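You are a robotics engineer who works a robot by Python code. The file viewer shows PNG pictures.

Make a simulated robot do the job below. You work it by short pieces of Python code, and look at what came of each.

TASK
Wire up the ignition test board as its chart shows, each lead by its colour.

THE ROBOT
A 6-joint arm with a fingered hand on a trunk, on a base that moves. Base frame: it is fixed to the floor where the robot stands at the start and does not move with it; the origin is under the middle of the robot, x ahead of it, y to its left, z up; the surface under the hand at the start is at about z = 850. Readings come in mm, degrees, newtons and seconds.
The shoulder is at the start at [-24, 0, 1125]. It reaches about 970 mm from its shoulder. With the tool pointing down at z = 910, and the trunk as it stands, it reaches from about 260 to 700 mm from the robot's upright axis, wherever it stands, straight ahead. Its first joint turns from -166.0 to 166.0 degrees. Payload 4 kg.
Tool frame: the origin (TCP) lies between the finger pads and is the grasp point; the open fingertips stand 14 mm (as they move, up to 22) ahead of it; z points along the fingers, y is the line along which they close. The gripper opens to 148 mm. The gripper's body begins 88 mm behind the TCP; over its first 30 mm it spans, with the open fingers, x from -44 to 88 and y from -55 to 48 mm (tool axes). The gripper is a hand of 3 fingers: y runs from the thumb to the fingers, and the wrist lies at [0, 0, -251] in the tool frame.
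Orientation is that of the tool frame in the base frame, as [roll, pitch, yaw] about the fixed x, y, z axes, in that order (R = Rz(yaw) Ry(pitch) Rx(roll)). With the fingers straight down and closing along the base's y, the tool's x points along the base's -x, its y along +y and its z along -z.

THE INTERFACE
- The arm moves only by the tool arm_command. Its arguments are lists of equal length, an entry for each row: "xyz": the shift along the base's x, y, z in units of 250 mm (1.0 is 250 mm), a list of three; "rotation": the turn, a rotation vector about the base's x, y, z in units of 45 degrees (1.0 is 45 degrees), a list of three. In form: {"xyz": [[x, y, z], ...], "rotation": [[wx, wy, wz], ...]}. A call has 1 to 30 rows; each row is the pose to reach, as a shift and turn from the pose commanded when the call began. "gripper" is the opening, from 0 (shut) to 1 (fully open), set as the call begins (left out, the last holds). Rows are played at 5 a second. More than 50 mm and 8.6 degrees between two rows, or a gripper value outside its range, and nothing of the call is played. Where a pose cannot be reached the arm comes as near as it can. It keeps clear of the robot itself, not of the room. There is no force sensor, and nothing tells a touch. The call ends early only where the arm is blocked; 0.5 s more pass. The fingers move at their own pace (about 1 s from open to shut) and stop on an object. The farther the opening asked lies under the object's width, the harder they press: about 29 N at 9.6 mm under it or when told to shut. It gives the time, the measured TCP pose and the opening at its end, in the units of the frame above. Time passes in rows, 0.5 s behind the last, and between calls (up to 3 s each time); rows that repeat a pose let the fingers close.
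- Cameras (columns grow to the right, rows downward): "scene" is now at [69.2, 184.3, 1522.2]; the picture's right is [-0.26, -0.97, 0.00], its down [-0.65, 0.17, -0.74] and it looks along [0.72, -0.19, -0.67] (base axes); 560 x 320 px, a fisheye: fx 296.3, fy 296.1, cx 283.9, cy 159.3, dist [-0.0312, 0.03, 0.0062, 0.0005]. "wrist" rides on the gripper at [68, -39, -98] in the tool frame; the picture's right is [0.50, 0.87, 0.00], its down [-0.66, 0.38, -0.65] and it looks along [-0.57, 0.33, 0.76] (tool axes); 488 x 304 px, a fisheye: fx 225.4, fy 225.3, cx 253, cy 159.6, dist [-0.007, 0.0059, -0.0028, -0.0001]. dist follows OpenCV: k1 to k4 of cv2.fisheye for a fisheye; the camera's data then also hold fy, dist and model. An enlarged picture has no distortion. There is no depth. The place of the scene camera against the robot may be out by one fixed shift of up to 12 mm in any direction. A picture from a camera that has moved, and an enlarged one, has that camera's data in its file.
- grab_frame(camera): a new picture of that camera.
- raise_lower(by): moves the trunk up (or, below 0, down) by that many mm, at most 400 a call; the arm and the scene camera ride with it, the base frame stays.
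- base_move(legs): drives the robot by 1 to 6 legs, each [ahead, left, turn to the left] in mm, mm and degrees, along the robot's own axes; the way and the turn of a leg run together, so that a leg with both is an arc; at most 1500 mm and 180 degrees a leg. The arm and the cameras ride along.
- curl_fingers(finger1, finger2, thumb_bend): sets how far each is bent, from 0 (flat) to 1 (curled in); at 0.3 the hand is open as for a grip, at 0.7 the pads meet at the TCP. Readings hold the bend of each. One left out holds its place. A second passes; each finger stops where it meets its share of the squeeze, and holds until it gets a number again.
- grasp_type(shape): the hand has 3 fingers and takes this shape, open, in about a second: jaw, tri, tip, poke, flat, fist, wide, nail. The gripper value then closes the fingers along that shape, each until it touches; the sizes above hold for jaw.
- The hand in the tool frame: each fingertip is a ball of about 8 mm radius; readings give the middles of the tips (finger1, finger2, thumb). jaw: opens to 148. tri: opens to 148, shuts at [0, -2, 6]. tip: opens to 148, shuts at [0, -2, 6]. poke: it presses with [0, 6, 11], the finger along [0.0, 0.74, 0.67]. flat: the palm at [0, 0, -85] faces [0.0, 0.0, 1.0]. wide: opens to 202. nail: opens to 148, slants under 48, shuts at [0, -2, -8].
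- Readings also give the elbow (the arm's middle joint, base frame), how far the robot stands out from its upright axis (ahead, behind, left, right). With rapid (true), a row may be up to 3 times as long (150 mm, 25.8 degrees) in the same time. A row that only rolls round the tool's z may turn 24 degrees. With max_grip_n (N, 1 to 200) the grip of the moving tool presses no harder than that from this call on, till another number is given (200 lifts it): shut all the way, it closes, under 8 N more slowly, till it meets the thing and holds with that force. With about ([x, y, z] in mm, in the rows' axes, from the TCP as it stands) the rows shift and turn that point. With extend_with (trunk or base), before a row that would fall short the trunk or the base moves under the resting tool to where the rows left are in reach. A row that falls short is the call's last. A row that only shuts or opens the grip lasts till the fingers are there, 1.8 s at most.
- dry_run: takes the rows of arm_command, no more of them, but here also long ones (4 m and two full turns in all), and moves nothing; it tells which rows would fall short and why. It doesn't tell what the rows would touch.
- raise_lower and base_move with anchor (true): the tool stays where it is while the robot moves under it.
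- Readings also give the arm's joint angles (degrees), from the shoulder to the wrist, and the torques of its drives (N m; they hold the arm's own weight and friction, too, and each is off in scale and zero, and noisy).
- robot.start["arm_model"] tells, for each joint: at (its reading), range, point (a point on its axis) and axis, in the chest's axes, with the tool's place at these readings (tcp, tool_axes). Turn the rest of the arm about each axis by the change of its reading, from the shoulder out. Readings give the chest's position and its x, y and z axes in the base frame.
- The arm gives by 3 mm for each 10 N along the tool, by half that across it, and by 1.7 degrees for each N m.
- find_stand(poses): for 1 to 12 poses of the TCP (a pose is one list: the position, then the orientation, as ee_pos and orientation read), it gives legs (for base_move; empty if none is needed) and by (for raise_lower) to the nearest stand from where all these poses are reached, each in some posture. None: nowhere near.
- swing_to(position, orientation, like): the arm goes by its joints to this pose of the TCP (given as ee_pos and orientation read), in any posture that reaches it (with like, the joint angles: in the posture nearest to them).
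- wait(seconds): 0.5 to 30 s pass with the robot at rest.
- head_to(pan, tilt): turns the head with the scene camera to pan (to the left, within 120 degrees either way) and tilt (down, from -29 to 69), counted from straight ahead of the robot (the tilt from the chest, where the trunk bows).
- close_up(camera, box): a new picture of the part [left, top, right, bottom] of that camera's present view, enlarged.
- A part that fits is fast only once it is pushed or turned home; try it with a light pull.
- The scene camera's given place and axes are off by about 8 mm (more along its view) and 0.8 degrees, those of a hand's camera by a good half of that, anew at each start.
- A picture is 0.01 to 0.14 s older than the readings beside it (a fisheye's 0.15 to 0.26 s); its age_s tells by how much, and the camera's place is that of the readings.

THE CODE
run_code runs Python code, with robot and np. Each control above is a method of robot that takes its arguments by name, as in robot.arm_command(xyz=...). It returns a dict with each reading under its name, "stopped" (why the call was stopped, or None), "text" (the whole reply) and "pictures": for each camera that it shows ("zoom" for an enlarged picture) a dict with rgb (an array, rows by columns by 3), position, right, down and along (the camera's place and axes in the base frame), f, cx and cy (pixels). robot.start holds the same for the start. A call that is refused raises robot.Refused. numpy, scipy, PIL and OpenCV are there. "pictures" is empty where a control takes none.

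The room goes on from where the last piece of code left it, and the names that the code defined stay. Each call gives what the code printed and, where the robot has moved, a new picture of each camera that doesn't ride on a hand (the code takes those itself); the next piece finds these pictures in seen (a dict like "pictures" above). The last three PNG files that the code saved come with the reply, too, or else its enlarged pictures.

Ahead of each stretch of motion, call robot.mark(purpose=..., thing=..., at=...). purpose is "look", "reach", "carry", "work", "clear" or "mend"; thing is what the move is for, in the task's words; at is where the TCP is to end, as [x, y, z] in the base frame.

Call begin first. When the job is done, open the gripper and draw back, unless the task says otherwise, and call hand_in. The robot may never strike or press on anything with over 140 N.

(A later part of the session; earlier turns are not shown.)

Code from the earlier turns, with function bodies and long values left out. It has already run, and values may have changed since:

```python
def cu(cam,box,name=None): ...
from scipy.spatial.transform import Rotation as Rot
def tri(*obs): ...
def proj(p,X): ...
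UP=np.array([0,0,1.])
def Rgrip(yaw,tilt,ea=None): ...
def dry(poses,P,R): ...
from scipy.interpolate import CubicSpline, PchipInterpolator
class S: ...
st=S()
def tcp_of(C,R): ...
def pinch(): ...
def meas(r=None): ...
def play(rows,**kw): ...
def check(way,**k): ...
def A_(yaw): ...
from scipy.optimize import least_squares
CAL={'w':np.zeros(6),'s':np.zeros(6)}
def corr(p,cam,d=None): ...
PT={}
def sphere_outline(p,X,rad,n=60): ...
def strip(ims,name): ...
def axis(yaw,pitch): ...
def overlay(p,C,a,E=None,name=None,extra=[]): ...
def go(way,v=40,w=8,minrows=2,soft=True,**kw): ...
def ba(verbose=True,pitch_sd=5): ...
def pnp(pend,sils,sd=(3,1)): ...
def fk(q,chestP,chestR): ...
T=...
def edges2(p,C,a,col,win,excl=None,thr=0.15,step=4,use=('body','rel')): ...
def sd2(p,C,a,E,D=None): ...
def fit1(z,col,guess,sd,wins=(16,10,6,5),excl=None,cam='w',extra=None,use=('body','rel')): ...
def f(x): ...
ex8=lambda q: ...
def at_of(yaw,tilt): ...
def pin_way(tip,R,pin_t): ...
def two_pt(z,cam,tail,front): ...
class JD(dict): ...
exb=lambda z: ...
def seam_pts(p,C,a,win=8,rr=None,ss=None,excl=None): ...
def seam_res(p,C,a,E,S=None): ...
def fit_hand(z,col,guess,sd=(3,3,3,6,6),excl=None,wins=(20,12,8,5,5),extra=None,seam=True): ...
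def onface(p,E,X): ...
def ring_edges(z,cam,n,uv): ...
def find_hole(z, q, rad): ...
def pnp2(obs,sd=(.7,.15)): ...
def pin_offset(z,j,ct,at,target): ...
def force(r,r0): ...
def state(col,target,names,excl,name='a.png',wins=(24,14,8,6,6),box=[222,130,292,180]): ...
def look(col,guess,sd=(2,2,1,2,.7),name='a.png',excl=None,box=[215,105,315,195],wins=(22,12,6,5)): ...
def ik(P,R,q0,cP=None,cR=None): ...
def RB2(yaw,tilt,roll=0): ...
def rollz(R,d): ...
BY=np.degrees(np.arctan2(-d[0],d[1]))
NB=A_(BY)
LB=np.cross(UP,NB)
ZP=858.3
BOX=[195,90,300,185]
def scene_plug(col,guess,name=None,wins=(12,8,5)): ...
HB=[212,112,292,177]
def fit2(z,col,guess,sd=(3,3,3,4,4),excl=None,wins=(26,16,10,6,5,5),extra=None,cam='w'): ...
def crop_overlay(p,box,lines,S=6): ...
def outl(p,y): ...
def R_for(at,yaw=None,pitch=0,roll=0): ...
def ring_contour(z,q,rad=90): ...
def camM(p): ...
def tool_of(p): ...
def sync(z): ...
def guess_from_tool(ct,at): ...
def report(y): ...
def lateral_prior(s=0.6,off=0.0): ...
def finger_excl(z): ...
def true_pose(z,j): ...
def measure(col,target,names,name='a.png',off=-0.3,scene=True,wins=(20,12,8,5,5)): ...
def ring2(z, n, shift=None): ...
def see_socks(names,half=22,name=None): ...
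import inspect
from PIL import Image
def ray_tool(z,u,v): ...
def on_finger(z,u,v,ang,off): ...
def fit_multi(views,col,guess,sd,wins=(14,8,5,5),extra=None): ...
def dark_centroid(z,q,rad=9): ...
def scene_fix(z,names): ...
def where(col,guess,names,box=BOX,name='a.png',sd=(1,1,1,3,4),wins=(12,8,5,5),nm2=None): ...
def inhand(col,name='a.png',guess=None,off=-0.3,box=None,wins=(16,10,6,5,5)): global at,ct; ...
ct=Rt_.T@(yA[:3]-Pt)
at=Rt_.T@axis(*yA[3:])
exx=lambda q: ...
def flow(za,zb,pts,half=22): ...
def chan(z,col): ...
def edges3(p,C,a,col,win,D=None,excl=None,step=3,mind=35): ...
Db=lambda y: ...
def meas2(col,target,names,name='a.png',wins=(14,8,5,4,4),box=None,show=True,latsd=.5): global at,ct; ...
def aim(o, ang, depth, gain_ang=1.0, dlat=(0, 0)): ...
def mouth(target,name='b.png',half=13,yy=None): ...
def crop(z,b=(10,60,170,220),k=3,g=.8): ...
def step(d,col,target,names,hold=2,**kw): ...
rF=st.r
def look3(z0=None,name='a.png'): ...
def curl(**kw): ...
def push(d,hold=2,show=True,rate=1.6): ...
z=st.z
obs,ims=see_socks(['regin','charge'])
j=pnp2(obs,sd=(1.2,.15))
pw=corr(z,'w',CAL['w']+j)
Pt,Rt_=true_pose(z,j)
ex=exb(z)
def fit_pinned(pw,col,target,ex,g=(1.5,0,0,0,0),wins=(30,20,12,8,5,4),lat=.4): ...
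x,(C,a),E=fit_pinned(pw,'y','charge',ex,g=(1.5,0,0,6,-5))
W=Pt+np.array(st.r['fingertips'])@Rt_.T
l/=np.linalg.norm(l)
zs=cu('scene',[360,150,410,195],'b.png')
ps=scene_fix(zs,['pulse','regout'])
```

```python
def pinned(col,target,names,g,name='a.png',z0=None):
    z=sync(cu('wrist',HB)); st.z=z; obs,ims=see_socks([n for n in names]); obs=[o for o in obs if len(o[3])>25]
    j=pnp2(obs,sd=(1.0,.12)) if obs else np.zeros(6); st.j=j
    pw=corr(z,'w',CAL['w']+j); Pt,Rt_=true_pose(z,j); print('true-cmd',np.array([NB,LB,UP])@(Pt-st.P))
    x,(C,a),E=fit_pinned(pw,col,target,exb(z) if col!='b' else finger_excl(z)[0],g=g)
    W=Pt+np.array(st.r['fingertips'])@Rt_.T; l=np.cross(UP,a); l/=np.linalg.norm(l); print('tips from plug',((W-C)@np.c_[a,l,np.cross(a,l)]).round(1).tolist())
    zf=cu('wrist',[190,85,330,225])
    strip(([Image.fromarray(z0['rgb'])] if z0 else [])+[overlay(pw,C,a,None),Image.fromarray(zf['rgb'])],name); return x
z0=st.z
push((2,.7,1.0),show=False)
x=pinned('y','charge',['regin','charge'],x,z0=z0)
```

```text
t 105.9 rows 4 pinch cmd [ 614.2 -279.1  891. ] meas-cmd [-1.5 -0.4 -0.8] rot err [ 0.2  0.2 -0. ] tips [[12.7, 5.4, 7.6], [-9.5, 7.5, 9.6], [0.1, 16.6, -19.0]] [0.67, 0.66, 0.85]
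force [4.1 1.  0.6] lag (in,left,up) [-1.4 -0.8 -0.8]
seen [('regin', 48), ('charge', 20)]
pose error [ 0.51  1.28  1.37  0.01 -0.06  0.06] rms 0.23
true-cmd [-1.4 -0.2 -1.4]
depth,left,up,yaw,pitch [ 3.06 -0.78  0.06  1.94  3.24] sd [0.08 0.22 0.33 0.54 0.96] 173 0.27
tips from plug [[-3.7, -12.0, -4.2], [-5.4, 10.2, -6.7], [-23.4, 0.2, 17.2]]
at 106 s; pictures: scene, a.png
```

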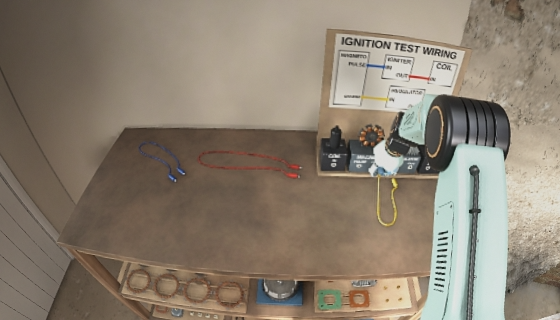

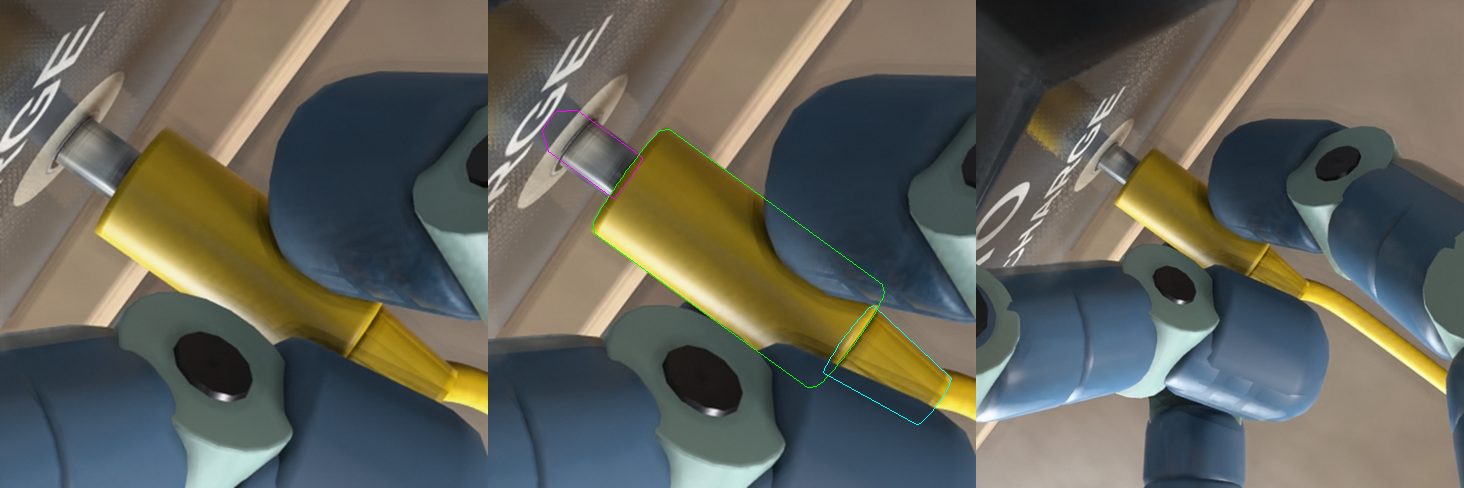

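```python
z0=st.z
curl(thumb_bend=.94)
x=pinned('y','charge',['regin','charge'],x,z0=z0)
```

```text
106.9 [[5.8, 5.2, 6.6], [-17.4, 3.4, 7.1], [0.1, 24.5, -33.2]] [0.7, 0.65, 0.97] force [4.7 2.8 1.6]
seen [('regin', 56), ('charge', 13)]
pose error [-0.86 -0.29  0.95  0.05 -0.1  -0.03] rms 0.2
true-cmd [-1.  -1.  -2.3]
depth,left,up,yaw,pitch [ 1.99  2.45 -0.23  7.09 -6.78] sd [0.24 0.51 0.68 1.56 2.06] 111 3.1
tips from plug [[-2.4, -7.1, -7.6], [1.1, 15.9, -6.9], [-38.3, 1.0, 17.5]]
at 107 s; pictures: scene, a.png
```

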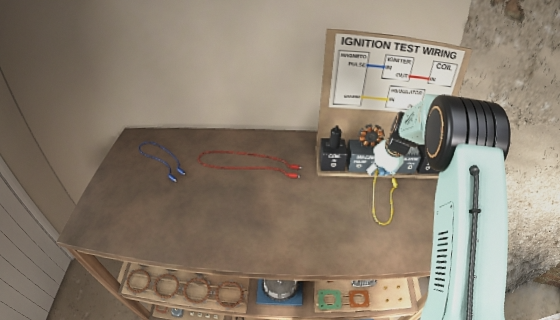

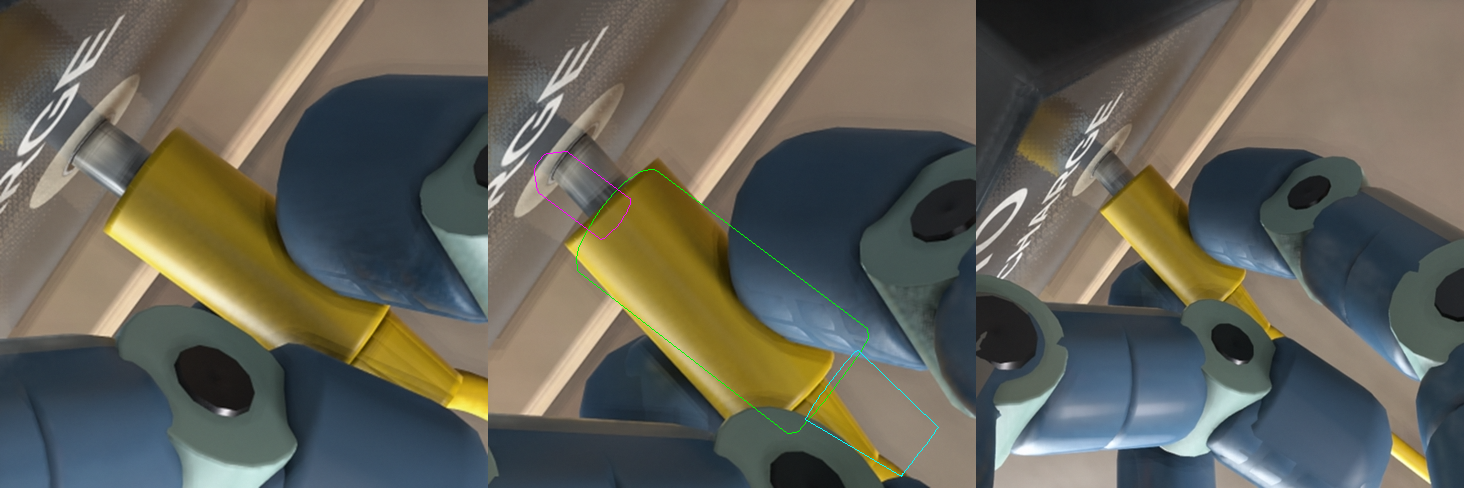

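```python
z0=st.z
curl(finger1=.684,finger2=.684)
x=pinned('y','charge',['regin','charge'],(2.5,0,0,-6,2),z0=z0)
```

```text
107.9 [[17.9, 9.5, 7.5], [-4.5, 8.8, 6.4], [-0.1, 25.3, -28.6]] [0.63, 0.69, 0.95] force [ 2.2 -1.1  0.5]
seen [('regin', 56), ('charge', 31)]
pose error [-0.32  0.46  0.64  0.02 -0.15 -0.05] rms 0.54
true-cmd [ 0.5  0.6 -0.6]
depth,left,up,yaw,pitch [ 0.75 -1.36  2.1  13.62  3.48] sd [0.15 0.4  0.63 0.99 1.55] 170 0.39
tips from plug [[-6.1, -10.7, -6.6], [-1.6, 11.3, -5.5], [-29.3, 12.2, 22.0]]
at 108 s; pictures: scene, a.png
```

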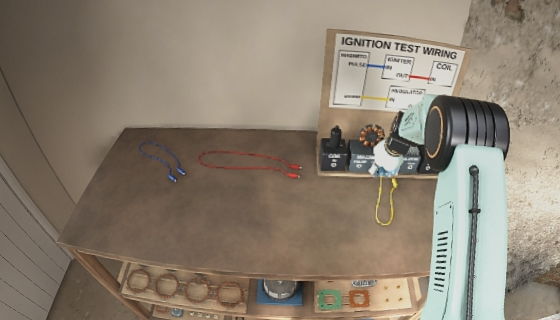

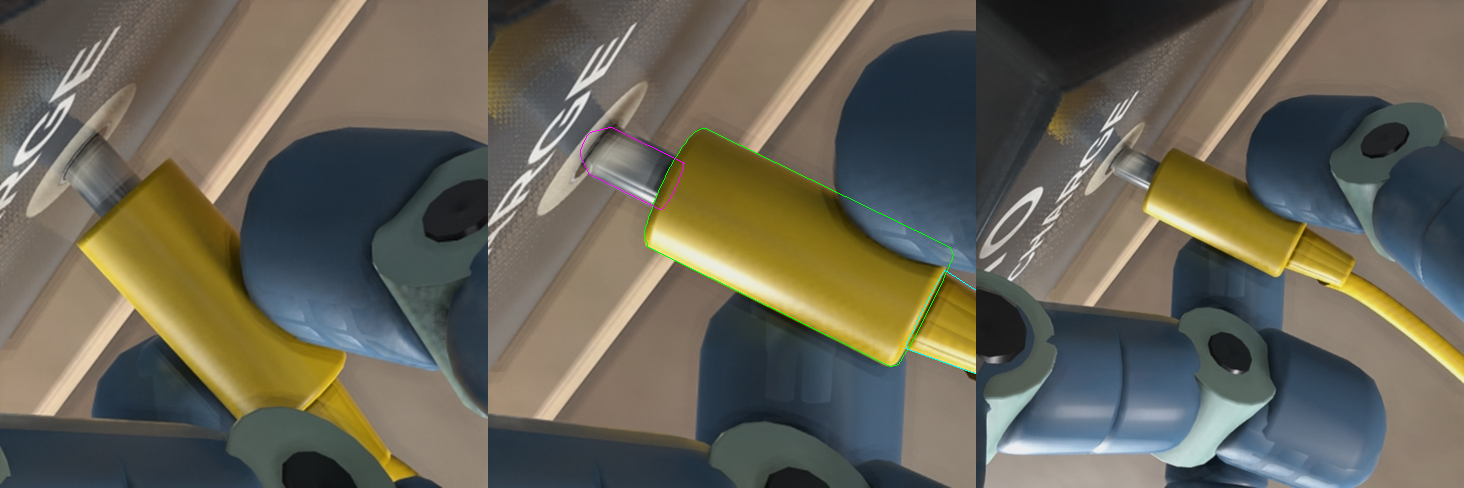

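```python
z0=st.z
st.r=robot.wait(seconds=0.8); print(st.r['time'],st.r['fingertips'],st.r['bend'],force(st.r,rF))
x=pinned('y','charge',['regin','charge'],(1,0,0,7,2),z0=z0)
```

```text
108.8 [[17.9, 7.9, 7.1], [-5.6, 8.6, 6.0], [-0.1, 25.4, -26.0]] [0.63, 0.69, 0.95] [ 2.4 -0.6  0.3]
seen [('regin', 56), ('charge', 13)]
pose error [ 0.1   0.11  1.19  0.   -0.03 -0.01] rms 0.22
true-cmd [ 0.1  0.3 -1.4]
depth,left,up,yaw,pitch [ 1.96 -1.61  1.11  9.87  3.85] sd [0.09 0.35 0.54 0.72 1.12] 192 0.46
tips from plug [[-5.6, -12.5, -5.3], [-3.8, 10.9, -4.6], [-30.6, 8.8, 20.1]]
at 109 s; pictures: scene, a.png
```

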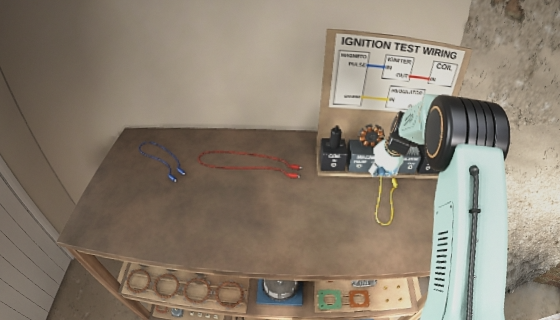

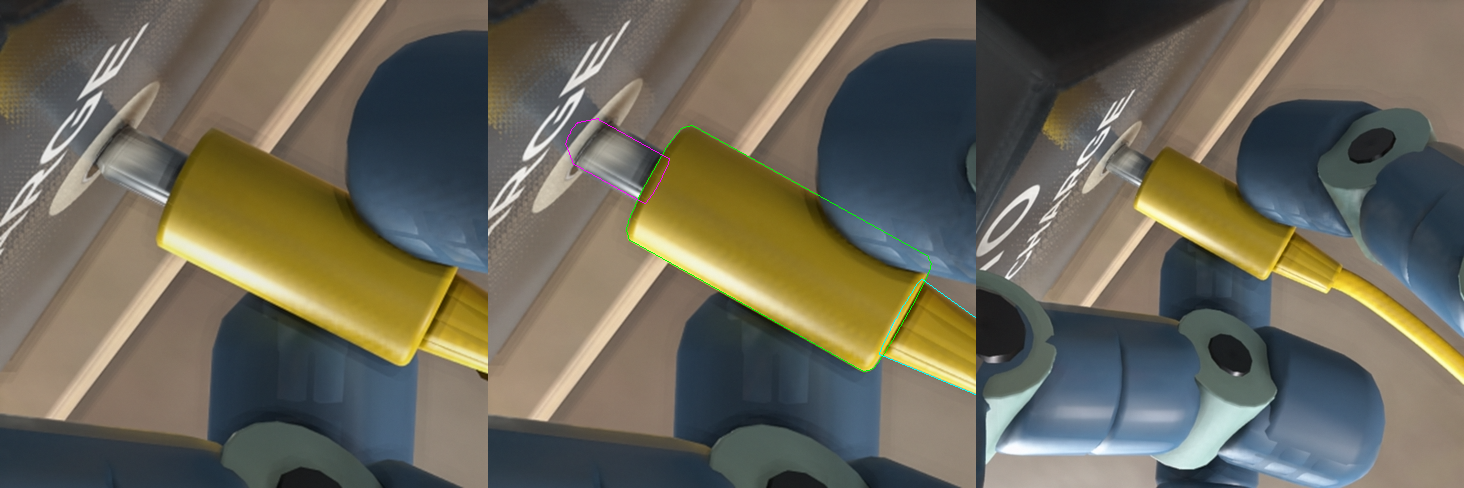

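```python
z0=st.z
curl(finger1=.684)
st.r=robot.wait(seconds=0.5); print(st.r['time'],st.r['fingertips'],st.r['bend'],force(st.r,rF))
x=pinned('y','charge',['regin','charge'],(2,0,0,4,2),z0=z0)
```

```text
110.0 [[12.8, 6.3, 6.6], [-9.7, 11.7, 9.9], [-0.1, 25.4, -26.0]] [0.66, 0.65, 0.95] force [-0.3  0.9  0.4]
110.7 [[5.2, 3.7, 4.1], [-9.4, 5.9, 6.3], [-0.1, 25.4, -26.0]] [0.71, 0.68, 0.99] [-0.1  0.2  0. ]
seen [('regin', 58), ('charge', 59)]
pose error [ 1.16  0.44  1.17  0.03 -0.07 -0.01] rms 0.25
true-cmd [ 1.   0.3 -0.7]
depth,left,up,yaw,pitch [-18.44  -0.09  -0.15 -22.75  30.66] sd [4.49 0.45 0.57 2.41 2.85] 42 0.75
tips from plug [[26.3, -12.7, 7.7], [18.5, 0.0, 9.0], [9.5, -21.7, 40.0]]
at 111 s; pictures: scene, a.png
```

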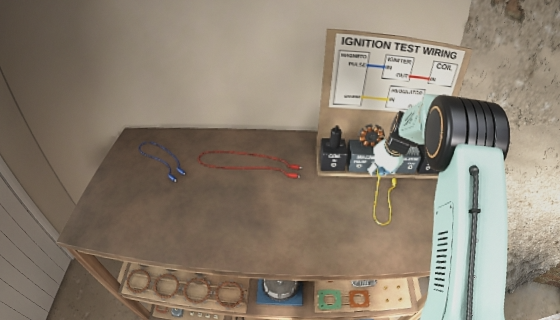

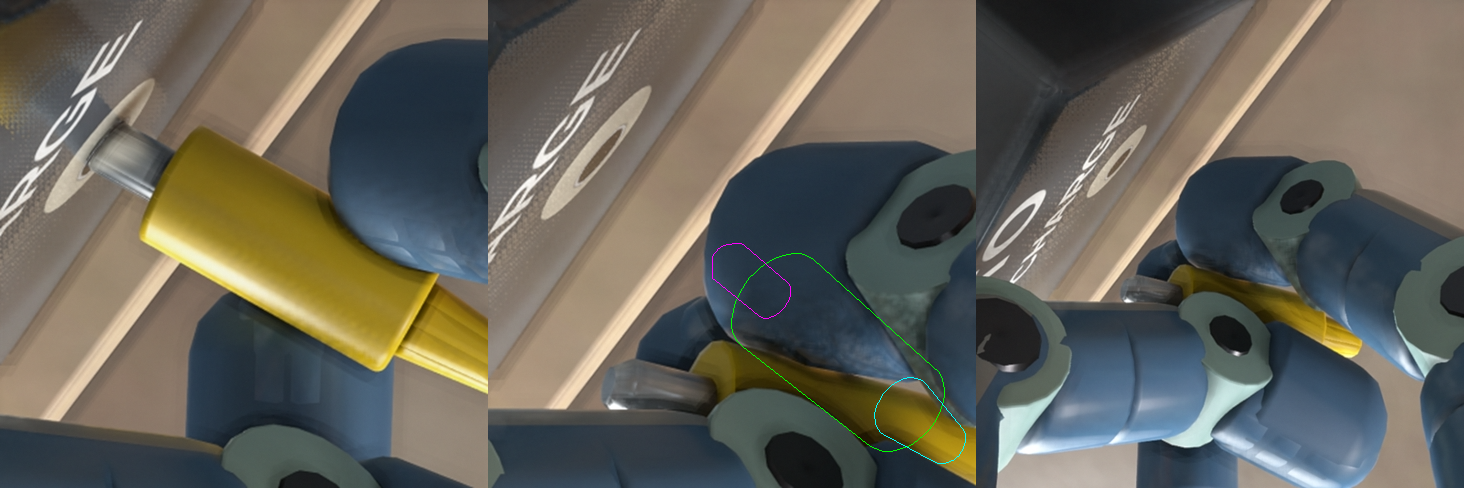

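```python
zs=cu('scene',[360,150,410,195],'b.png'); zf=cu('wrist',[190,85,370,265],'a.png')
```

```text
at 111 s; pictures: b.png, a.png
```

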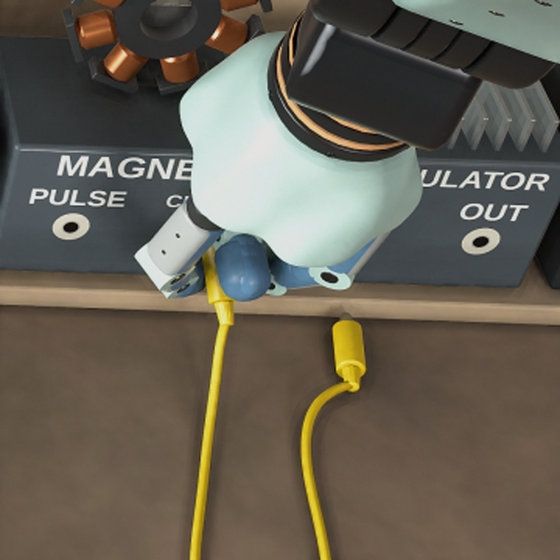

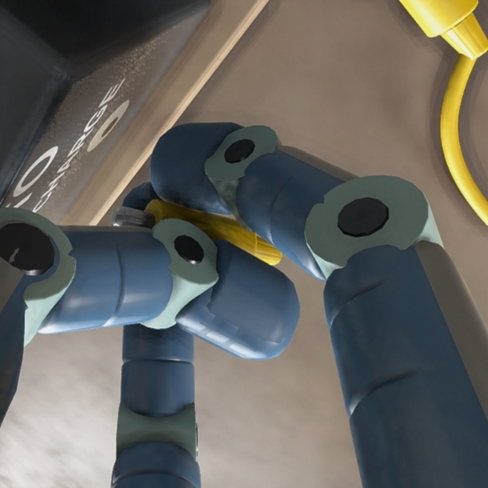

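```python
p0=pinch(); tgt=p0-NB*16; tgt[2]=863.0
robot.mark(purpose='mend',thing='yellow lead plug',at=list(map(float,tcp_of(tgt,st.R))))
r=go([(p0-NB*8-UP*6,st.R),(tgt,st.R)],v=9)
look3(None)
zs=cu('scene',[355,155,415,210],'b.png')
```

```text
t 112.8 rows 7 pinch cmd [ 598.9 -274.4  863. ] meas-cmd [ 0.2 -2.3  0.6] rot err [0.2 0.  0.1] tips [[5.2, 3.7, 4.1], [-9.4, 5.9, 6.3], [-0.3, 25.6, -30.7]] [0.71, 0.68, 0.98]
at 113 s; pictures: scene, a.png, b.png
```

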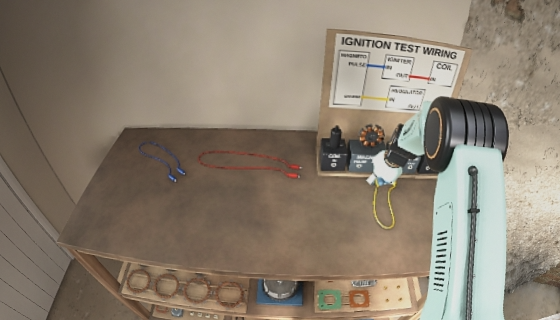

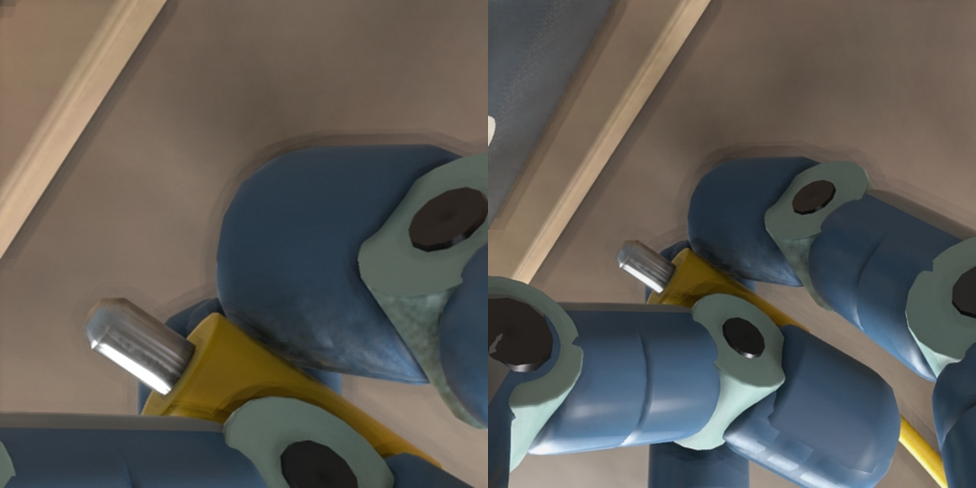

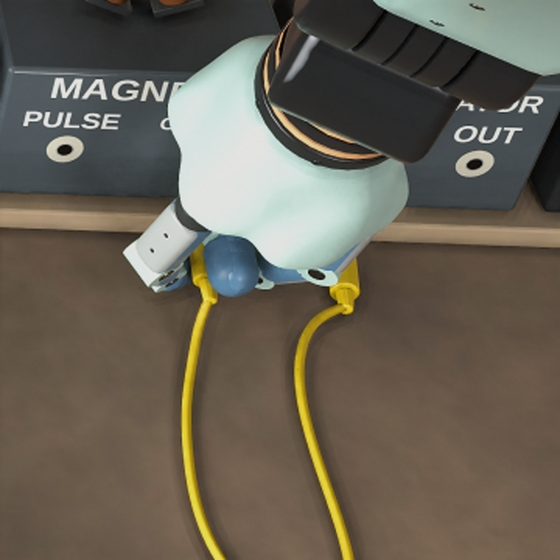

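```python
z=st.z; obs,ims=see_socks(['regin','charge','regout']); obs=[o for o in obs if len(o[3])>20]; j=pnp2(obs,sd=(1.0,.12)); pw=corr(z,'w',CAL['w']+j); Pt,Rt_=true_pose(z,j)
ps=scene_fix(zs,['pulse','regout'])
W=Pt+np.array(st.r['fingertips'])@Rt_.T; print(W)
def f(y):
    a=axis(*y[3:]); C=y[:3]
    d=[np.linalg.norm(np.cross(w-C,a))-14.0 for w in W[:2]]
    return np.r_[(proj(pw,C+21.6*a)-[96,316])/4,(proj(pw,C+13*a)-[178,368])/5,(proj(ps,C-23*a)-[211.5,299])/1.0,np.array(d)/1.0]
s=least_squares(f,np.r_[W[:2].mean(0)+UP*11,BY,5]); yA=s.x; print(yA,s.fun.round(1))
a=axis(*yA[3:]); M=np.array([NB,LB,UP]); print('tip',M@(yA[:3]+21.6*a-PT['charge']),'tail',M@(yA[:3]-23*a-PT['charge']),'tips mid',M@(W[:2].mean(0)-PT['charge']))
strip([overlay(pw,yA[:3],a,None),crop_overlay(ps,(150,220,270,340),outl(ps,yA),4)],'a.png')
```

```text
seen [('charge', 58)]
pose error [-0.99  1.19  0.21 -0.03 -0.02  0.04] rms 0.21
scene px/mm 2.17 socket residuals [[-0.  -0.5]
 [-0.7 -0.7]]
[[ 601.2 -280.7  865.5]
 [ 603.7 -266.2  862.6]
 [ 569.8 -267.1  888.9]]
[ 594.3 -266.7  875.6  -13.7    4.4] [ 0.4 -0.4 -0.5 -0.2  0.2  0.3  2.1 -0.1]
tip [-24.7   6.5 -17. ] tail [-69.1   3.8 -20.4] tips mid [-36.4   1.2 -30.2]
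at 113 s; pictures: a.png
```

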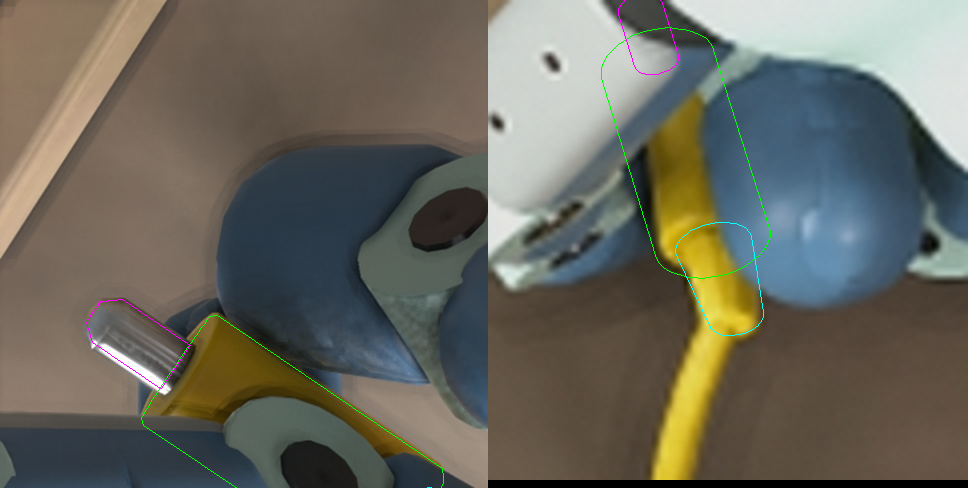

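```python
curl(finger1=.6,finger2=.6)
st.r=robot.wait(seconds=0.5)
z=sync(cu('wrist',BOX)); zs=cu('scene',[355,155,415,210])
strip([Image.fromarray(z['rgb']),Image.fromarray(zs['rgb'])],'a.png')
```

```text
113.7 [[22.5, 13.0, 6.0], [-21.9, 12.7, 5.3], [0.5, 25.0, -27.6]] [0.6, 0.6, 0.95] force [-0.  -0.1 -0.6]
at 114 s; pictures: scene, a.png
```

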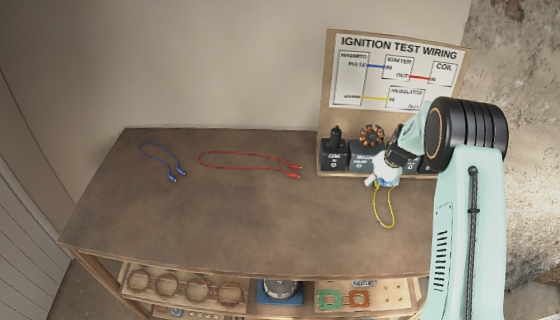

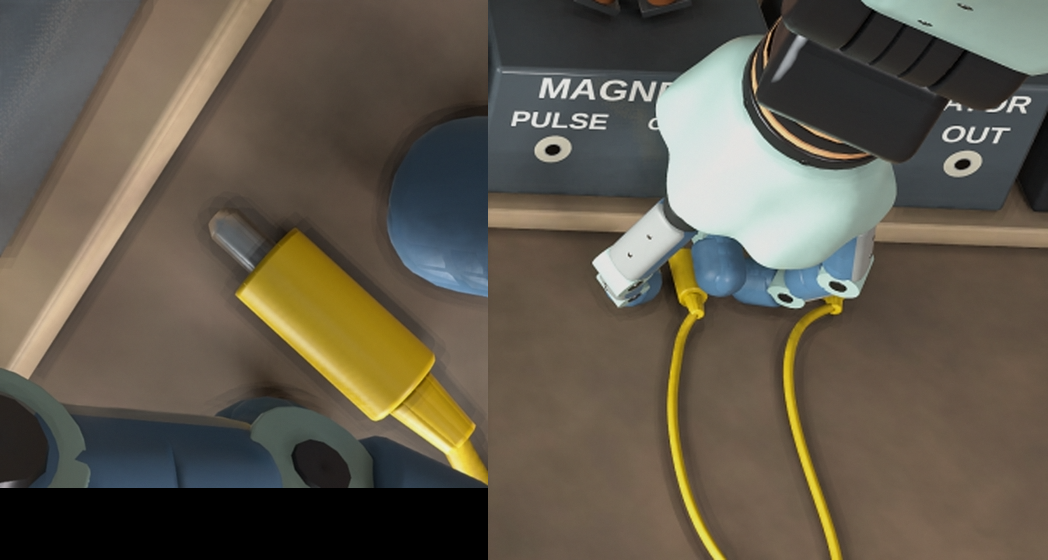

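```python
def fit3(views,col,guess,sd,wins=(30,18,10,6,4,4),extra=None):
    y=np.array(guess,float); x0=y.copy()
    for win in wins:
        Es=[edges3(p,y[:3],axis(*y[3:]),col,max(3,win*k),None,ex) for p,ex,w,k in views]
        s=least_squares(lambda y:np.r_[np.concatenate([sd2(p,y[:3],axis(*y[3:]),E)*w for (p,ex,w,k),E in zip(views,Es) if sum(len(e) for e in E.values())]),(y-x0)/sd,extra(y) if extra else []],y,loss='soft_l1',f_scale=.3); y=s.x
    with np.printoptions(precision=2): print('fit',y,[sum(len(e) for e in E.values()) for E in Es],[np.median(np.abs(sd2(v[0],y[:3],axis(*y[3:]),E))).round(2) for v,E in zip(views,Es) if sum(len(e) for e in E.values())])
    return y,Es
obs,ims=see_socks(['regin','charge','regout']); obs=[o for o in obs if len(o[3])>20]; j=pnp2(obs,sd=(1.0,.12)); pw=corr(z,'w',CAL['w']+j); Pt,Rt_=true_pose(z,j)
ps=scene_fix(zs,['pulse','regout'])
def f(y):
    a=axis(*y[3:]); C=y[:3]
    return np.r_[(proj(pw,C+21.6*a)-[216,216])/3,(proj(pw,C+13*a)-[268,262])/5,(proj(pw,C-23*a)-[459,440])/3,(proj(ps,C-23*a)-[210,315])/1.0]
s=least_squares(f,np.r_[yA[:2],862,BY,-10]); print(s.x,s.fun.round(1))
yA,Es=fit3([(pw,exb(z),.5,1),(ps,exb(zs),.5,.3)],'y',s.x,(3,3,3,5,8),wins=(12,8,5,4,4))
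strip([overlay(pw,yA[:3],axis(*yA[3:]),None),crop_overlay(ps,(150,220,270,340),outl(ps,yA),4)],'a.png')
```

```text
seen [('charge', 60)]
pose error [-1.07  1.2   0.33 -0.02 -0.03  0.05] rms 0.19
scene px/mm 2.17 socket residuals [[-0.  -0.5]
 [-0.7 -0.7]]
[ 596.  -274.6  862.8  -24.2    6.8] [ 0.2  0.1 -0.3 -0.1  1.3 -0.3 -1.  -1. ]
fit [ 597.16 -272.67  859.58  -19.86   -1.15] [217, 23] [np.float64(0.25), np.float64(0.54)]
at 114 s; pictures: a.png
```

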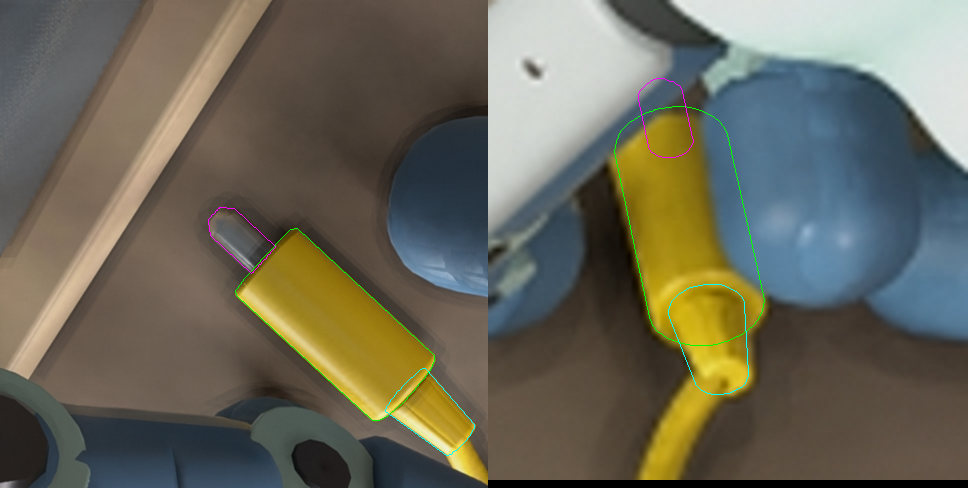

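```python
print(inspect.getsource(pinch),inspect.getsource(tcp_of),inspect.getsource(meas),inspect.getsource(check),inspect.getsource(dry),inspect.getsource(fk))
EM=np.array([np.cos(np.radians(30)),np.sin(np.radians(30)),0])
def RM(yaw,tilt,roll=0): return Rot.from_rotvec(A_(yaw)*roll,degrees=True).as_matrix()@Rgrip(yaw,tilt,EM)
C0=np.array([0,0,6.])
for t in (58,70):
  print('tilt',t)
  for n in ('coil','pulse','charge','regin','ignin','ignout'):
    R=RM(BY,t); c=PT[n]-25*NB
    print(n,ik(c-R@C0,R,[25,50,0,100,-10,-25,55]))
for yaw in (-35,-20,0,15):
    R=RM(yaw,58); c=np.r_[yA[:2],866]; print('pick',yaw,ik(c-R@C0,R,[25,50,0,100,-10,-25,55]))
```

```text
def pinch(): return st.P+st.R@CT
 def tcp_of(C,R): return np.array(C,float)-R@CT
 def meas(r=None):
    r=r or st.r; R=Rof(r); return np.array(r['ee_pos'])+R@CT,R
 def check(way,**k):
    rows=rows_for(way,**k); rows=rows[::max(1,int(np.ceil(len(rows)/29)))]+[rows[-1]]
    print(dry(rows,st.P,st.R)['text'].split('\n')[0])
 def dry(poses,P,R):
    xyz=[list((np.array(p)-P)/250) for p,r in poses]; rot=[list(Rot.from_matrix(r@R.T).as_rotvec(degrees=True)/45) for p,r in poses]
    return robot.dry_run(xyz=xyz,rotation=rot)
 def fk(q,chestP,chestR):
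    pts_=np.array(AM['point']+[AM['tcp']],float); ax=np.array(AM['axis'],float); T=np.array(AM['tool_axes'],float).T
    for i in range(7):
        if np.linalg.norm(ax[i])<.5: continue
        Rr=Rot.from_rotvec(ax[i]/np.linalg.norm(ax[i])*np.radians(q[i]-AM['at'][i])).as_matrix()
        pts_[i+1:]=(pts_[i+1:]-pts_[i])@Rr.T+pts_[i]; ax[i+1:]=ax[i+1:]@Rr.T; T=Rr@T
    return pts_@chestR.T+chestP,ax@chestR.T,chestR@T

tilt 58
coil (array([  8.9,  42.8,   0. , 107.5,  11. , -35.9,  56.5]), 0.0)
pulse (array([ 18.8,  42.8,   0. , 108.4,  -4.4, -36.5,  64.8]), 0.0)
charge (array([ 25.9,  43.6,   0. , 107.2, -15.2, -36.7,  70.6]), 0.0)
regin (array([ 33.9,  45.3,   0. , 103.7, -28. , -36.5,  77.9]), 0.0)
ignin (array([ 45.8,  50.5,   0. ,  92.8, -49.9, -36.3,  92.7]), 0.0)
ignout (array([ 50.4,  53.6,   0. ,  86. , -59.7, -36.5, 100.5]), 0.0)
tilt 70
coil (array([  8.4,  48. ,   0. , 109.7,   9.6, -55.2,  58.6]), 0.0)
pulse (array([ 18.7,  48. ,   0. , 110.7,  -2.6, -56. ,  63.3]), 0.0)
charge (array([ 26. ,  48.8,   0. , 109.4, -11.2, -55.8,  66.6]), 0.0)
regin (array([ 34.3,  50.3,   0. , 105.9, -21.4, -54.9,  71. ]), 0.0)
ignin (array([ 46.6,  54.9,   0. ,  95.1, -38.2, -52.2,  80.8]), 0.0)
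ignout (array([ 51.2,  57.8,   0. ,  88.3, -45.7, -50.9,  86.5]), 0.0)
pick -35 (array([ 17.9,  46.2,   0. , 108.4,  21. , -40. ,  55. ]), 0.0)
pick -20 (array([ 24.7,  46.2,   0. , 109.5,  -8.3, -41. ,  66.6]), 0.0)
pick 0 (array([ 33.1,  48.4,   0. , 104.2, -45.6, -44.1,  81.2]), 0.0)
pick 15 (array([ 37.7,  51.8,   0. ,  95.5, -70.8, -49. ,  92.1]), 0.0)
at 114 s; pictures: none, as the robot has not moved
```

```python
def fkpose(q):
    P_,ax,T=fk(q,np.array(st.r['chest position']),np.array(st.r['chest axes']).T); U,_,Vt=np.linalg.svd(T); return P_[-1],U@Vt
def jrows(qs,n):
    qs=np.array(qs); d=np.abs(np.diff(qs,axis=0))@np.array([3,3,0,3,.5,1,1]); t=np.r_[0,np.cumsum(d)]; f=PchipInterpolator(t,qs)
    k=np.arange(1,n+1); sp=np.minimum(np.minimum(1,(k-.2)/2.0),np.array([.03,.15,.4,.75]+[1]*n)[:n][::-1]); u=np.cumsum(sp)/sp.sum()*t[-1]
    return [fkpose(f(min(x,t[-1]))) for x in u]
def steps(rows,P=None,R=None):
    pp=[(st.P if P is None else P,st.R if R is None else R)]+rows
    return max(np.linalg.norm(b[0]-a[0]) for a,b in zip(pp,pp[1:])),max(np.degrees(Rot.from_matrix(b[1]@a[1].T).magnitude()) for a,b in zip(pp,pp[1:]))
TM=58
aA=axis(yA[3],0); RA=RM(yA[3],TM); cA=np.r_[yA[:2],ZP]
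P1=st.P+UP*32-NB*8; q1,_=ik(P1,st.R,st.r['joint angles'])
hov=cA-6*aA+UP*32-aA*8; q2,_=ik(hov-RA@C0,RA,[25,50,0,100,-10,-25,55])
Pm=(P1+hov-RA@C0)/2
qm=(q1+q2)/2; Pq,Rq=fkpose(qm); qm,_=ik(Pm+UP*14-NB*14,Rq,qm)
print(q1,qm,q2)
rowsT=jrows([q1,qm,q2],18); print(steps(rowsT,P1,st.R))
for P,R in rowsT[::2]: print(np.array([NB,LB,UP])@(P-PT['charge']),round(np.degrees(np.arccos(-R[2,2])),1))
print(dry([(P1,st.R)]+rowsT,st.P,st.R)['text'])
```

```text
[ 25.6  41.5   0.   85.4  18.1  24.5 154.6] [ 21.9  35.1   0.  106.   21.3  -8.6  96.5] [ 25.   41.9   0.  113.5  -9.  -40.8  67. ]
(np.float64(8.974462482705896), np.float64(11.030074650878886))
[-44.6   3.6  11.4] 23.7
[-51.9  16.4  17.3] 26.8
[-59.   19.3  17.9] 30.3
[-64.1  13.8  16.8] 34.4
[-66.    2.5  17.7] 39.4
[-65.4 -11.7  18.1] 45.2
[-62.4 -16.8  11.9] 51.3
[-60.4  -5.5   2.8] 56.4
[-60.7   0.9  -0.6] 57.9
every row is in reach
fingertips at the last pose, as now bent (base frame): [[598.0, -273.0, 913.0], [570.0, -288.0, 879.0], [556.0, -281.0, 919.0]]
at 114 s; pictures: scene
```

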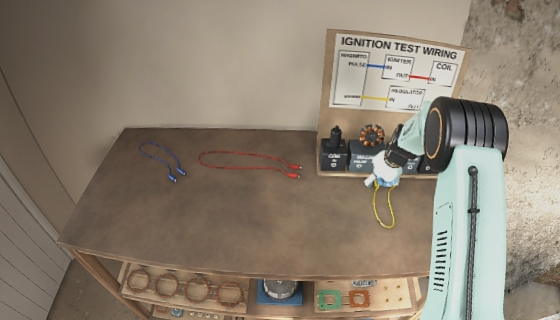

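```python
def ease(n):
    k=np.arange(1,n+1); sp=np.minimum(np.minimum(1,(k-.2)/2.0),np.array([.03,.15,.4,.75]+[1]*n)[:n][::-1]); return np.cumsum(sp)/sp.sum()
def wrows(qa,qb,Pfun,n):
    out=[]; q=np.array(qa,float); Q=[]
    for u in ease(n):
        q=q.copy(); q[4:]=qa[4:]+(qb[4:]-qa[4:])*u
        def f(x):
            qq=q.copy(); qq[[0,1,3]]=x; return fkpose(qq)[0]-Pfun(u)
        q[[0,1,3]]=least_squares(f,q[[0,1,3]]).x; out.append(fkpose(q)); Q.append(q)
    return out,np.array(Q)
P2=hov-RA@C0
rowsT,Q=wrows(q1,q2,lambda u:P1+(P2-P1)*u+UP*14*np.sin(np.pi*u),19); rowsT[-1]=(P2,RA); print(steps(rowsT,P1,st.R))
for P,R in rowsT[::3]: print(np.array([NB,LB,UP])@(P-PT['charge']),round(np.degrees(np.arccos(-R[2,2])),1))
assert steps(rowsT,P1,st.R)[1]<8.5
robot.mark(purpose='reach',thing='yellow lead plug',at=list(map(float,cA-6*aA+UP*8-RA@C0)))
r=play([(st.P+(P1-st.P)*u,st.R) for u in (.25,.7,1.)])
CT=C0.copy()
r=play(rowsT,gripper=36/148); print(r['joint angles'],r['shape'],r['finger_gap'])
z=robot.grab_frame(camera='wrist')['pictures']['wrist']; Image.fromarray(z['rgb']).resize((976,608),Image.LANCZOS).save('w.png')
```

```text
(np.float64(3.445806929058403), np.float64(8.027061504685543))
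[-43.6  -0.5  10. ] 23.8
[-46.9  -0.2  15.7] 30.4
[-50.3   0.2  18.5] 37.5
[-53.7   0.5  16.7] 44.4
[-57.    0.9  10.1] 51.0
[-60.1   1.2   1.3] 56.8
[-60.8   1.3  -0.7] 58.0
t 115.5 rows 3 pinch cmd [ 591.2 -272.   895. ] meas-cmd [-0.6 -0.8  0.4] rot err [0.2 0.  0.1] tips [[22.5, 13.0, 6.0], [-22.8, 14.3, 6.3], [0.5, 25.0, -27.6]] [0.6, 0.6, 0.96]
t 119.6 rows 19 pinch cmd [ 584.  -267.9  890.3] meas-cmd [ 1.9 -0.8 -0.7] rot err [-0.2  0.1  0. ] tips [[21.7, 13.1, 5.7], [-22.3, 13.0, 5.6], [-0.3, -25.7, 5.7]] [0.6, 0.6, 0.61]
[25.1, 41.9, 0.0, 113.4, -8.9, -40.8, 66.7] jaw 34.3
at 120 s; pictures: scene, w.png
```

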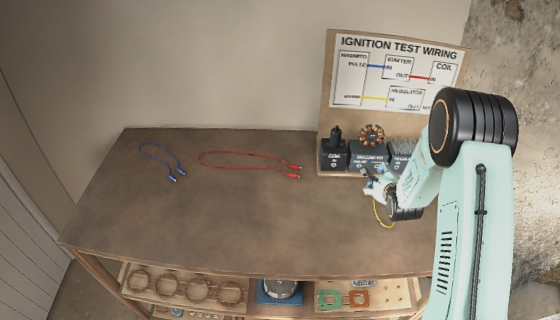

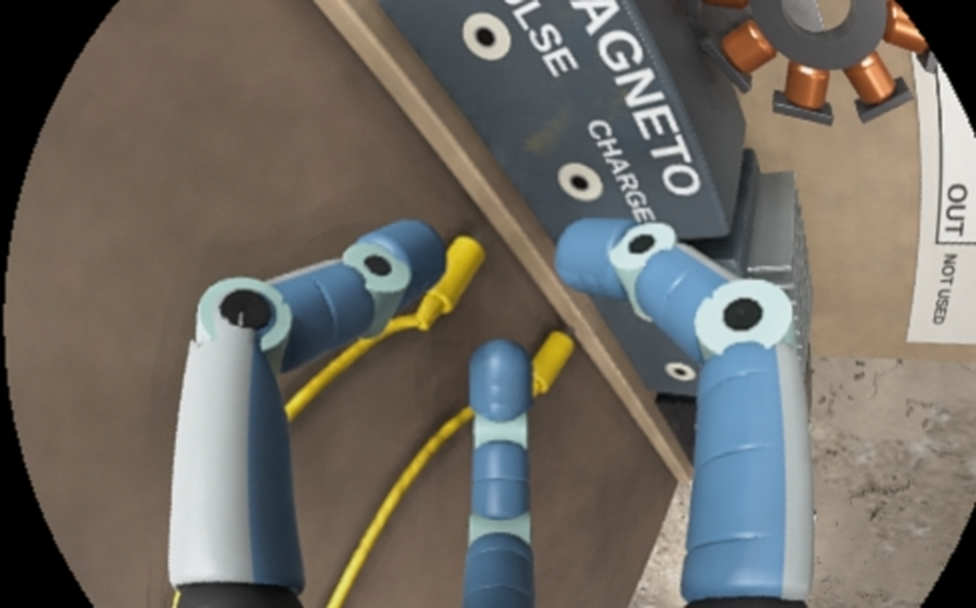

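```python
ZP=858.2; M3=np.array([NB,LB,UP])
def pose_fix(names,minpts=20):
    obs,ims=see_socks(names); obs=[o for o in obs if len(o[3])>minpts]
    st.j=pnp2(obs,sd=(1.2,.15)) if obs else np.zeros(6); return st.j
def zoom_at(X,half=40,j=None):
    full=robot.grab_frame(camera='wrist')['pictures']['wrist']; u,v=proj(corr(full,'w'),X)
    return sync(cu('wrist',[max(0,int(u-half)),max(0,int(v-half)),min(488,int(u+half)),min(304,int(v+half))]))
def tips_rel(y,Pt,Rt_):
    a=axis(*y[3:5]); l=np.cross(UP,a); l/=np.linalg.norm(l); W=Pt+np.vstack([st.r['fingertips'],C0])@Rt_.T
    d=(W-y[:3])@np.c_[a,l,np.cross(a,l)]; print('f1,f2,thumb,centre from plug (ahead,left,up)',d.round(1).tolist()); return d
j=pose_fix(['pulse','charge','regout','coil'])
z=zoom_at(yA[:3]); pw=corr(z,'w',CAL['w']+j); Pt,Rt_=true_pose(z,j); print('true-cmd',M3@(Pt-st.P))
zs=cu('scene',[355,155,415,210]); ps=scene_fix(zs,['pulse'])
y,Es=fit3([(pw,exb(z),.5,1)],'y',np.r_[yA[:2],ZP,yA[3],0],(3,3,2,5,.5),wins=(20,12,8,5,4,4)); tips_rel(y,Pt,Rt_)
strip([overlay(pw,y[:3],axis(*y[3:]),np.vstack(list(Es[0].values()))),crop_overlay(ps,(150,220,270,340),outl(ps,y),4)],'a.png')
```

```text
seen [('pulse', 23), ('charge', 33), ('regout', 60)]
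pose error [ 2.7   0.31 -0.51  0.26 -0.41  0.28] rms 0.27
true-cmd [2.8 1.3 1.3]
scene px/mm 2.17 socket residuals [[-0.3 -0.6]]
fit [ 596.57 -271.34  860.35  -19.29   -4.19] [177] [np.float64(0.49)]
f1,f2,thumb,centre from plug (ahead,left,up) [[-1.0, -0.2, 53.0], [-19.1, -21.7, 19.1], [-18.7, 22.8, 19.1], [-12.6, 0.5, 30.4]]
at 120 s; pictures: a.png
```

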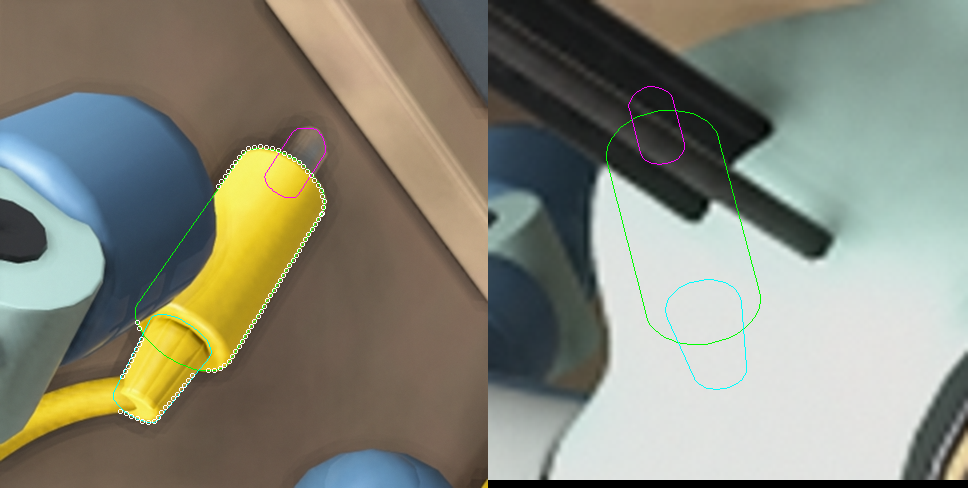

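```python
yA=y.copy(); yA[2]=859.0; aA=axis(yA[3],0)
y,Es=fit3([(pw,exb(z),.5,1)],'y',yA,(3,3,.02,5,2),wins=(8,5,4,4)); yA=y.copy(); aA=axis(yA[3],0)
cur=Pt+Rt_@C0; tgt=yA[:3]-1.8*aA; tgt[2]=867.9+4
RA=RM(yA[3],TM)
r=go([(pinch()+tgt-cur,RA)],v=10,gripper=22/148)
j=pose_fix(['pulse','charge','regout','coil'])
z=zoom_at(yA[:3]); pw=corr(z,'w',CAL['w']+j); Pt,Rt_=true_pose(z,j); print('true-cmd',M3@(Pt-st.P))
y,Es=fit3([(pw,exb(z),.5,1)],'y',yA,(3,3,.5,3,2),wins=(20,12,8,5,4,4)); tips_rel(y,Pt,Rt_)
t=np.array(st.r['fingertips'])
overlay(pw,y[:3],axis(*y[3:]),np.vstack(list(Es[0].values())),'a.png',extra=[(sphere_outline(pw,Pt+Rt_@w_,8),'red') for w_ in t])
zf=robot.grab_frame(camera='wrist')['pictures']['wrist']; Image.fromarray(zf['rgb']).resize((976,608),Image.LANCZOS).save('w.png')
```

```text
fit [ 597.1  -272.37  859.    -18.27   -2.45] [178] [np.float64(0.69)]
t 121.2 rows 6 pinch cmd [ 592.4 -272.3  870.6] meas-cmd [ 0.3 -1.4  0.6] rot err [-0.2  0.1 -0.1] tips [[15.7, 8.9, 6.5], [-16.0, 9.6, 6.2], [-0.7, -18.8, 5.7]] [0.64, 0.64, 0.64]
seen [('pulse', 18), ('charge', 30)]
pose error [ 2.6  -1.66  0.23  0.07  0.07 -0.  ] rms 0.25
true-cmd [3.  0.7 1.4]
fit [ 596.84 -271.69  859.77  -19.1    -3.61] [202] [np.float64(0.52)]
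f1,f2,thumb,centre from plug (ahead,left,up) [[7.1, -0.8, 27.8], [-5.8, -17.6, 4.2], [-7.1, 14.6, 3.4], [-1.9, -1.2, 12.1]]
at 121 s; pictures: scene, a.png, w.png
```

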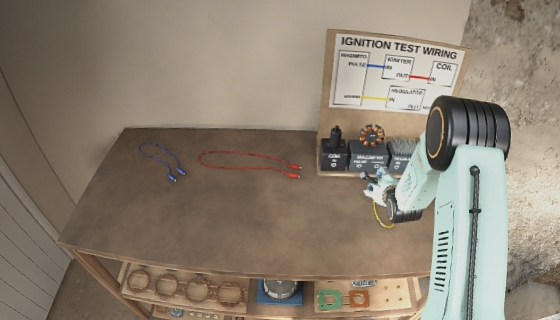

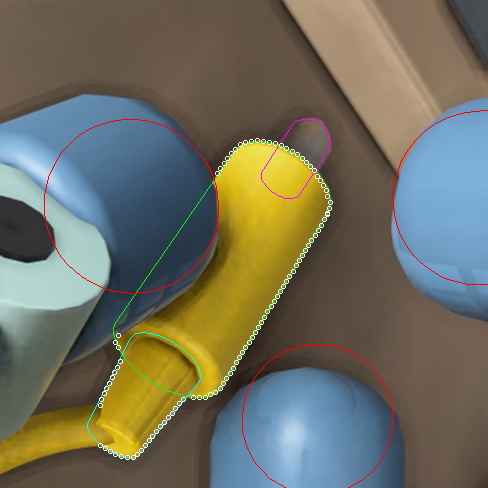

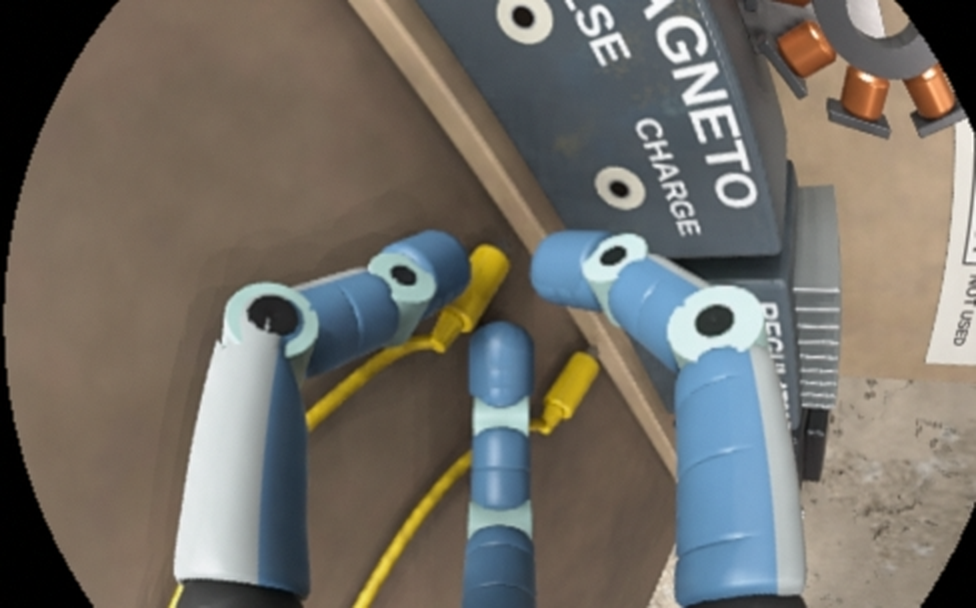

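```python
lA=np.cross(UP,aA)
r=go([(pinch()+lA*1.5-UP*3.4,RA)],v=5)
P=st.P.copy()
r=play([(P-UP*.6,RA),(P-UP*1.2,RA),(P-UP*1.3,RA),(P-UP*1.3,RA),(P-UP*1.3,RA)],gripper=8/148); print(r['finger_gap'])
def grip_look(col,guess,names,sd=(3,3,1.5,4,4),name='a.png',wins=(20,12,8,5,4,4),extra=None,half=40):
    j=pose_fix(names) if names else np.zeros(6)
    z=zoom_at(st.P+st.R@C0,half); pw=corr(z,'w',CAL['w']+j); Pt,Rt_=true_pose(z,j); st.Pt,st.Rt,st.z,st.pw=Pt,Rt_,z,pw; print('true-cmd',M3@(Pt-st.P))
    g=guess(Pt,Rt_) if callable(guess) else guess
    y,Es=fit3([(pw,exb(z) if col!='b' else None,.5,1)],col,g,sd,wins=wins,extra=extra); tips_rel(y,Pt,Rt_)
    global ct,at; ct=Rt_.T@(y[:3]-Pt); at=Rt_.T@axis(*y[3:]); print('ct',ct.round(1),'rel tilt',round(np.degrees(np.arcsin(at[2])),1))
    strip([Image.fromarray(z['rgb']),overlay(pw,y[:3],axis(*y[3:]),np.vstack(list(Es[0].values())),None,extra=[(sphere_outline(pw,Pt+Rt_@w_,8),'red') for w_ in np.array(st.r['fingertips'])])],name); return y
y=grip_look('y',y,['pulse','charge','regout'])
```

```text
t 122.0 rows 2 pinch cmd [ 592.8 -270.9  867.2] meas-cmd [ 0.5 -0.4 -0.7] rot err [-0.2  0.1 -0.1] tips [[15.7, 8.9, 6.5], [-16.0, 9.6, 6.2], [-0.7, -18.8, 5.7]] [0.64, 0.64, 0.64]
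t 124.1 rows 5 pinch cmd [ 592.8 -270.9  865.9] meas-cmd [ 0.2 -0.6  0.4] rot err [-0.3  0.  -0.1] tips [[5.8, 3.0, 3.9], [-5.7, 7.3, 3.7], [0.4, -11.1, 4.3]] [0.71, 0.7, 0.67]
9.6
seen [('pulse', 14), ('charge', 8)]
true-cmd [ 1.2  0.7 -0.5]
fit [ 596.43 -270.93  855.39   -4.23    3.17] [104] [np.float64(0.31)]
f1,f2,thumb,centre from plug (ahead,left,up) [[0.3, 0.1, 16.6], [-6.5, -8.1, 10.5], [-3.6, 10.7, 6.6], [-1.8, 0.2, 10.1]]
ct [-6.1 -4.  13.2] rel tilt 52.4
at 124 s; pictures: scene, a.png
```

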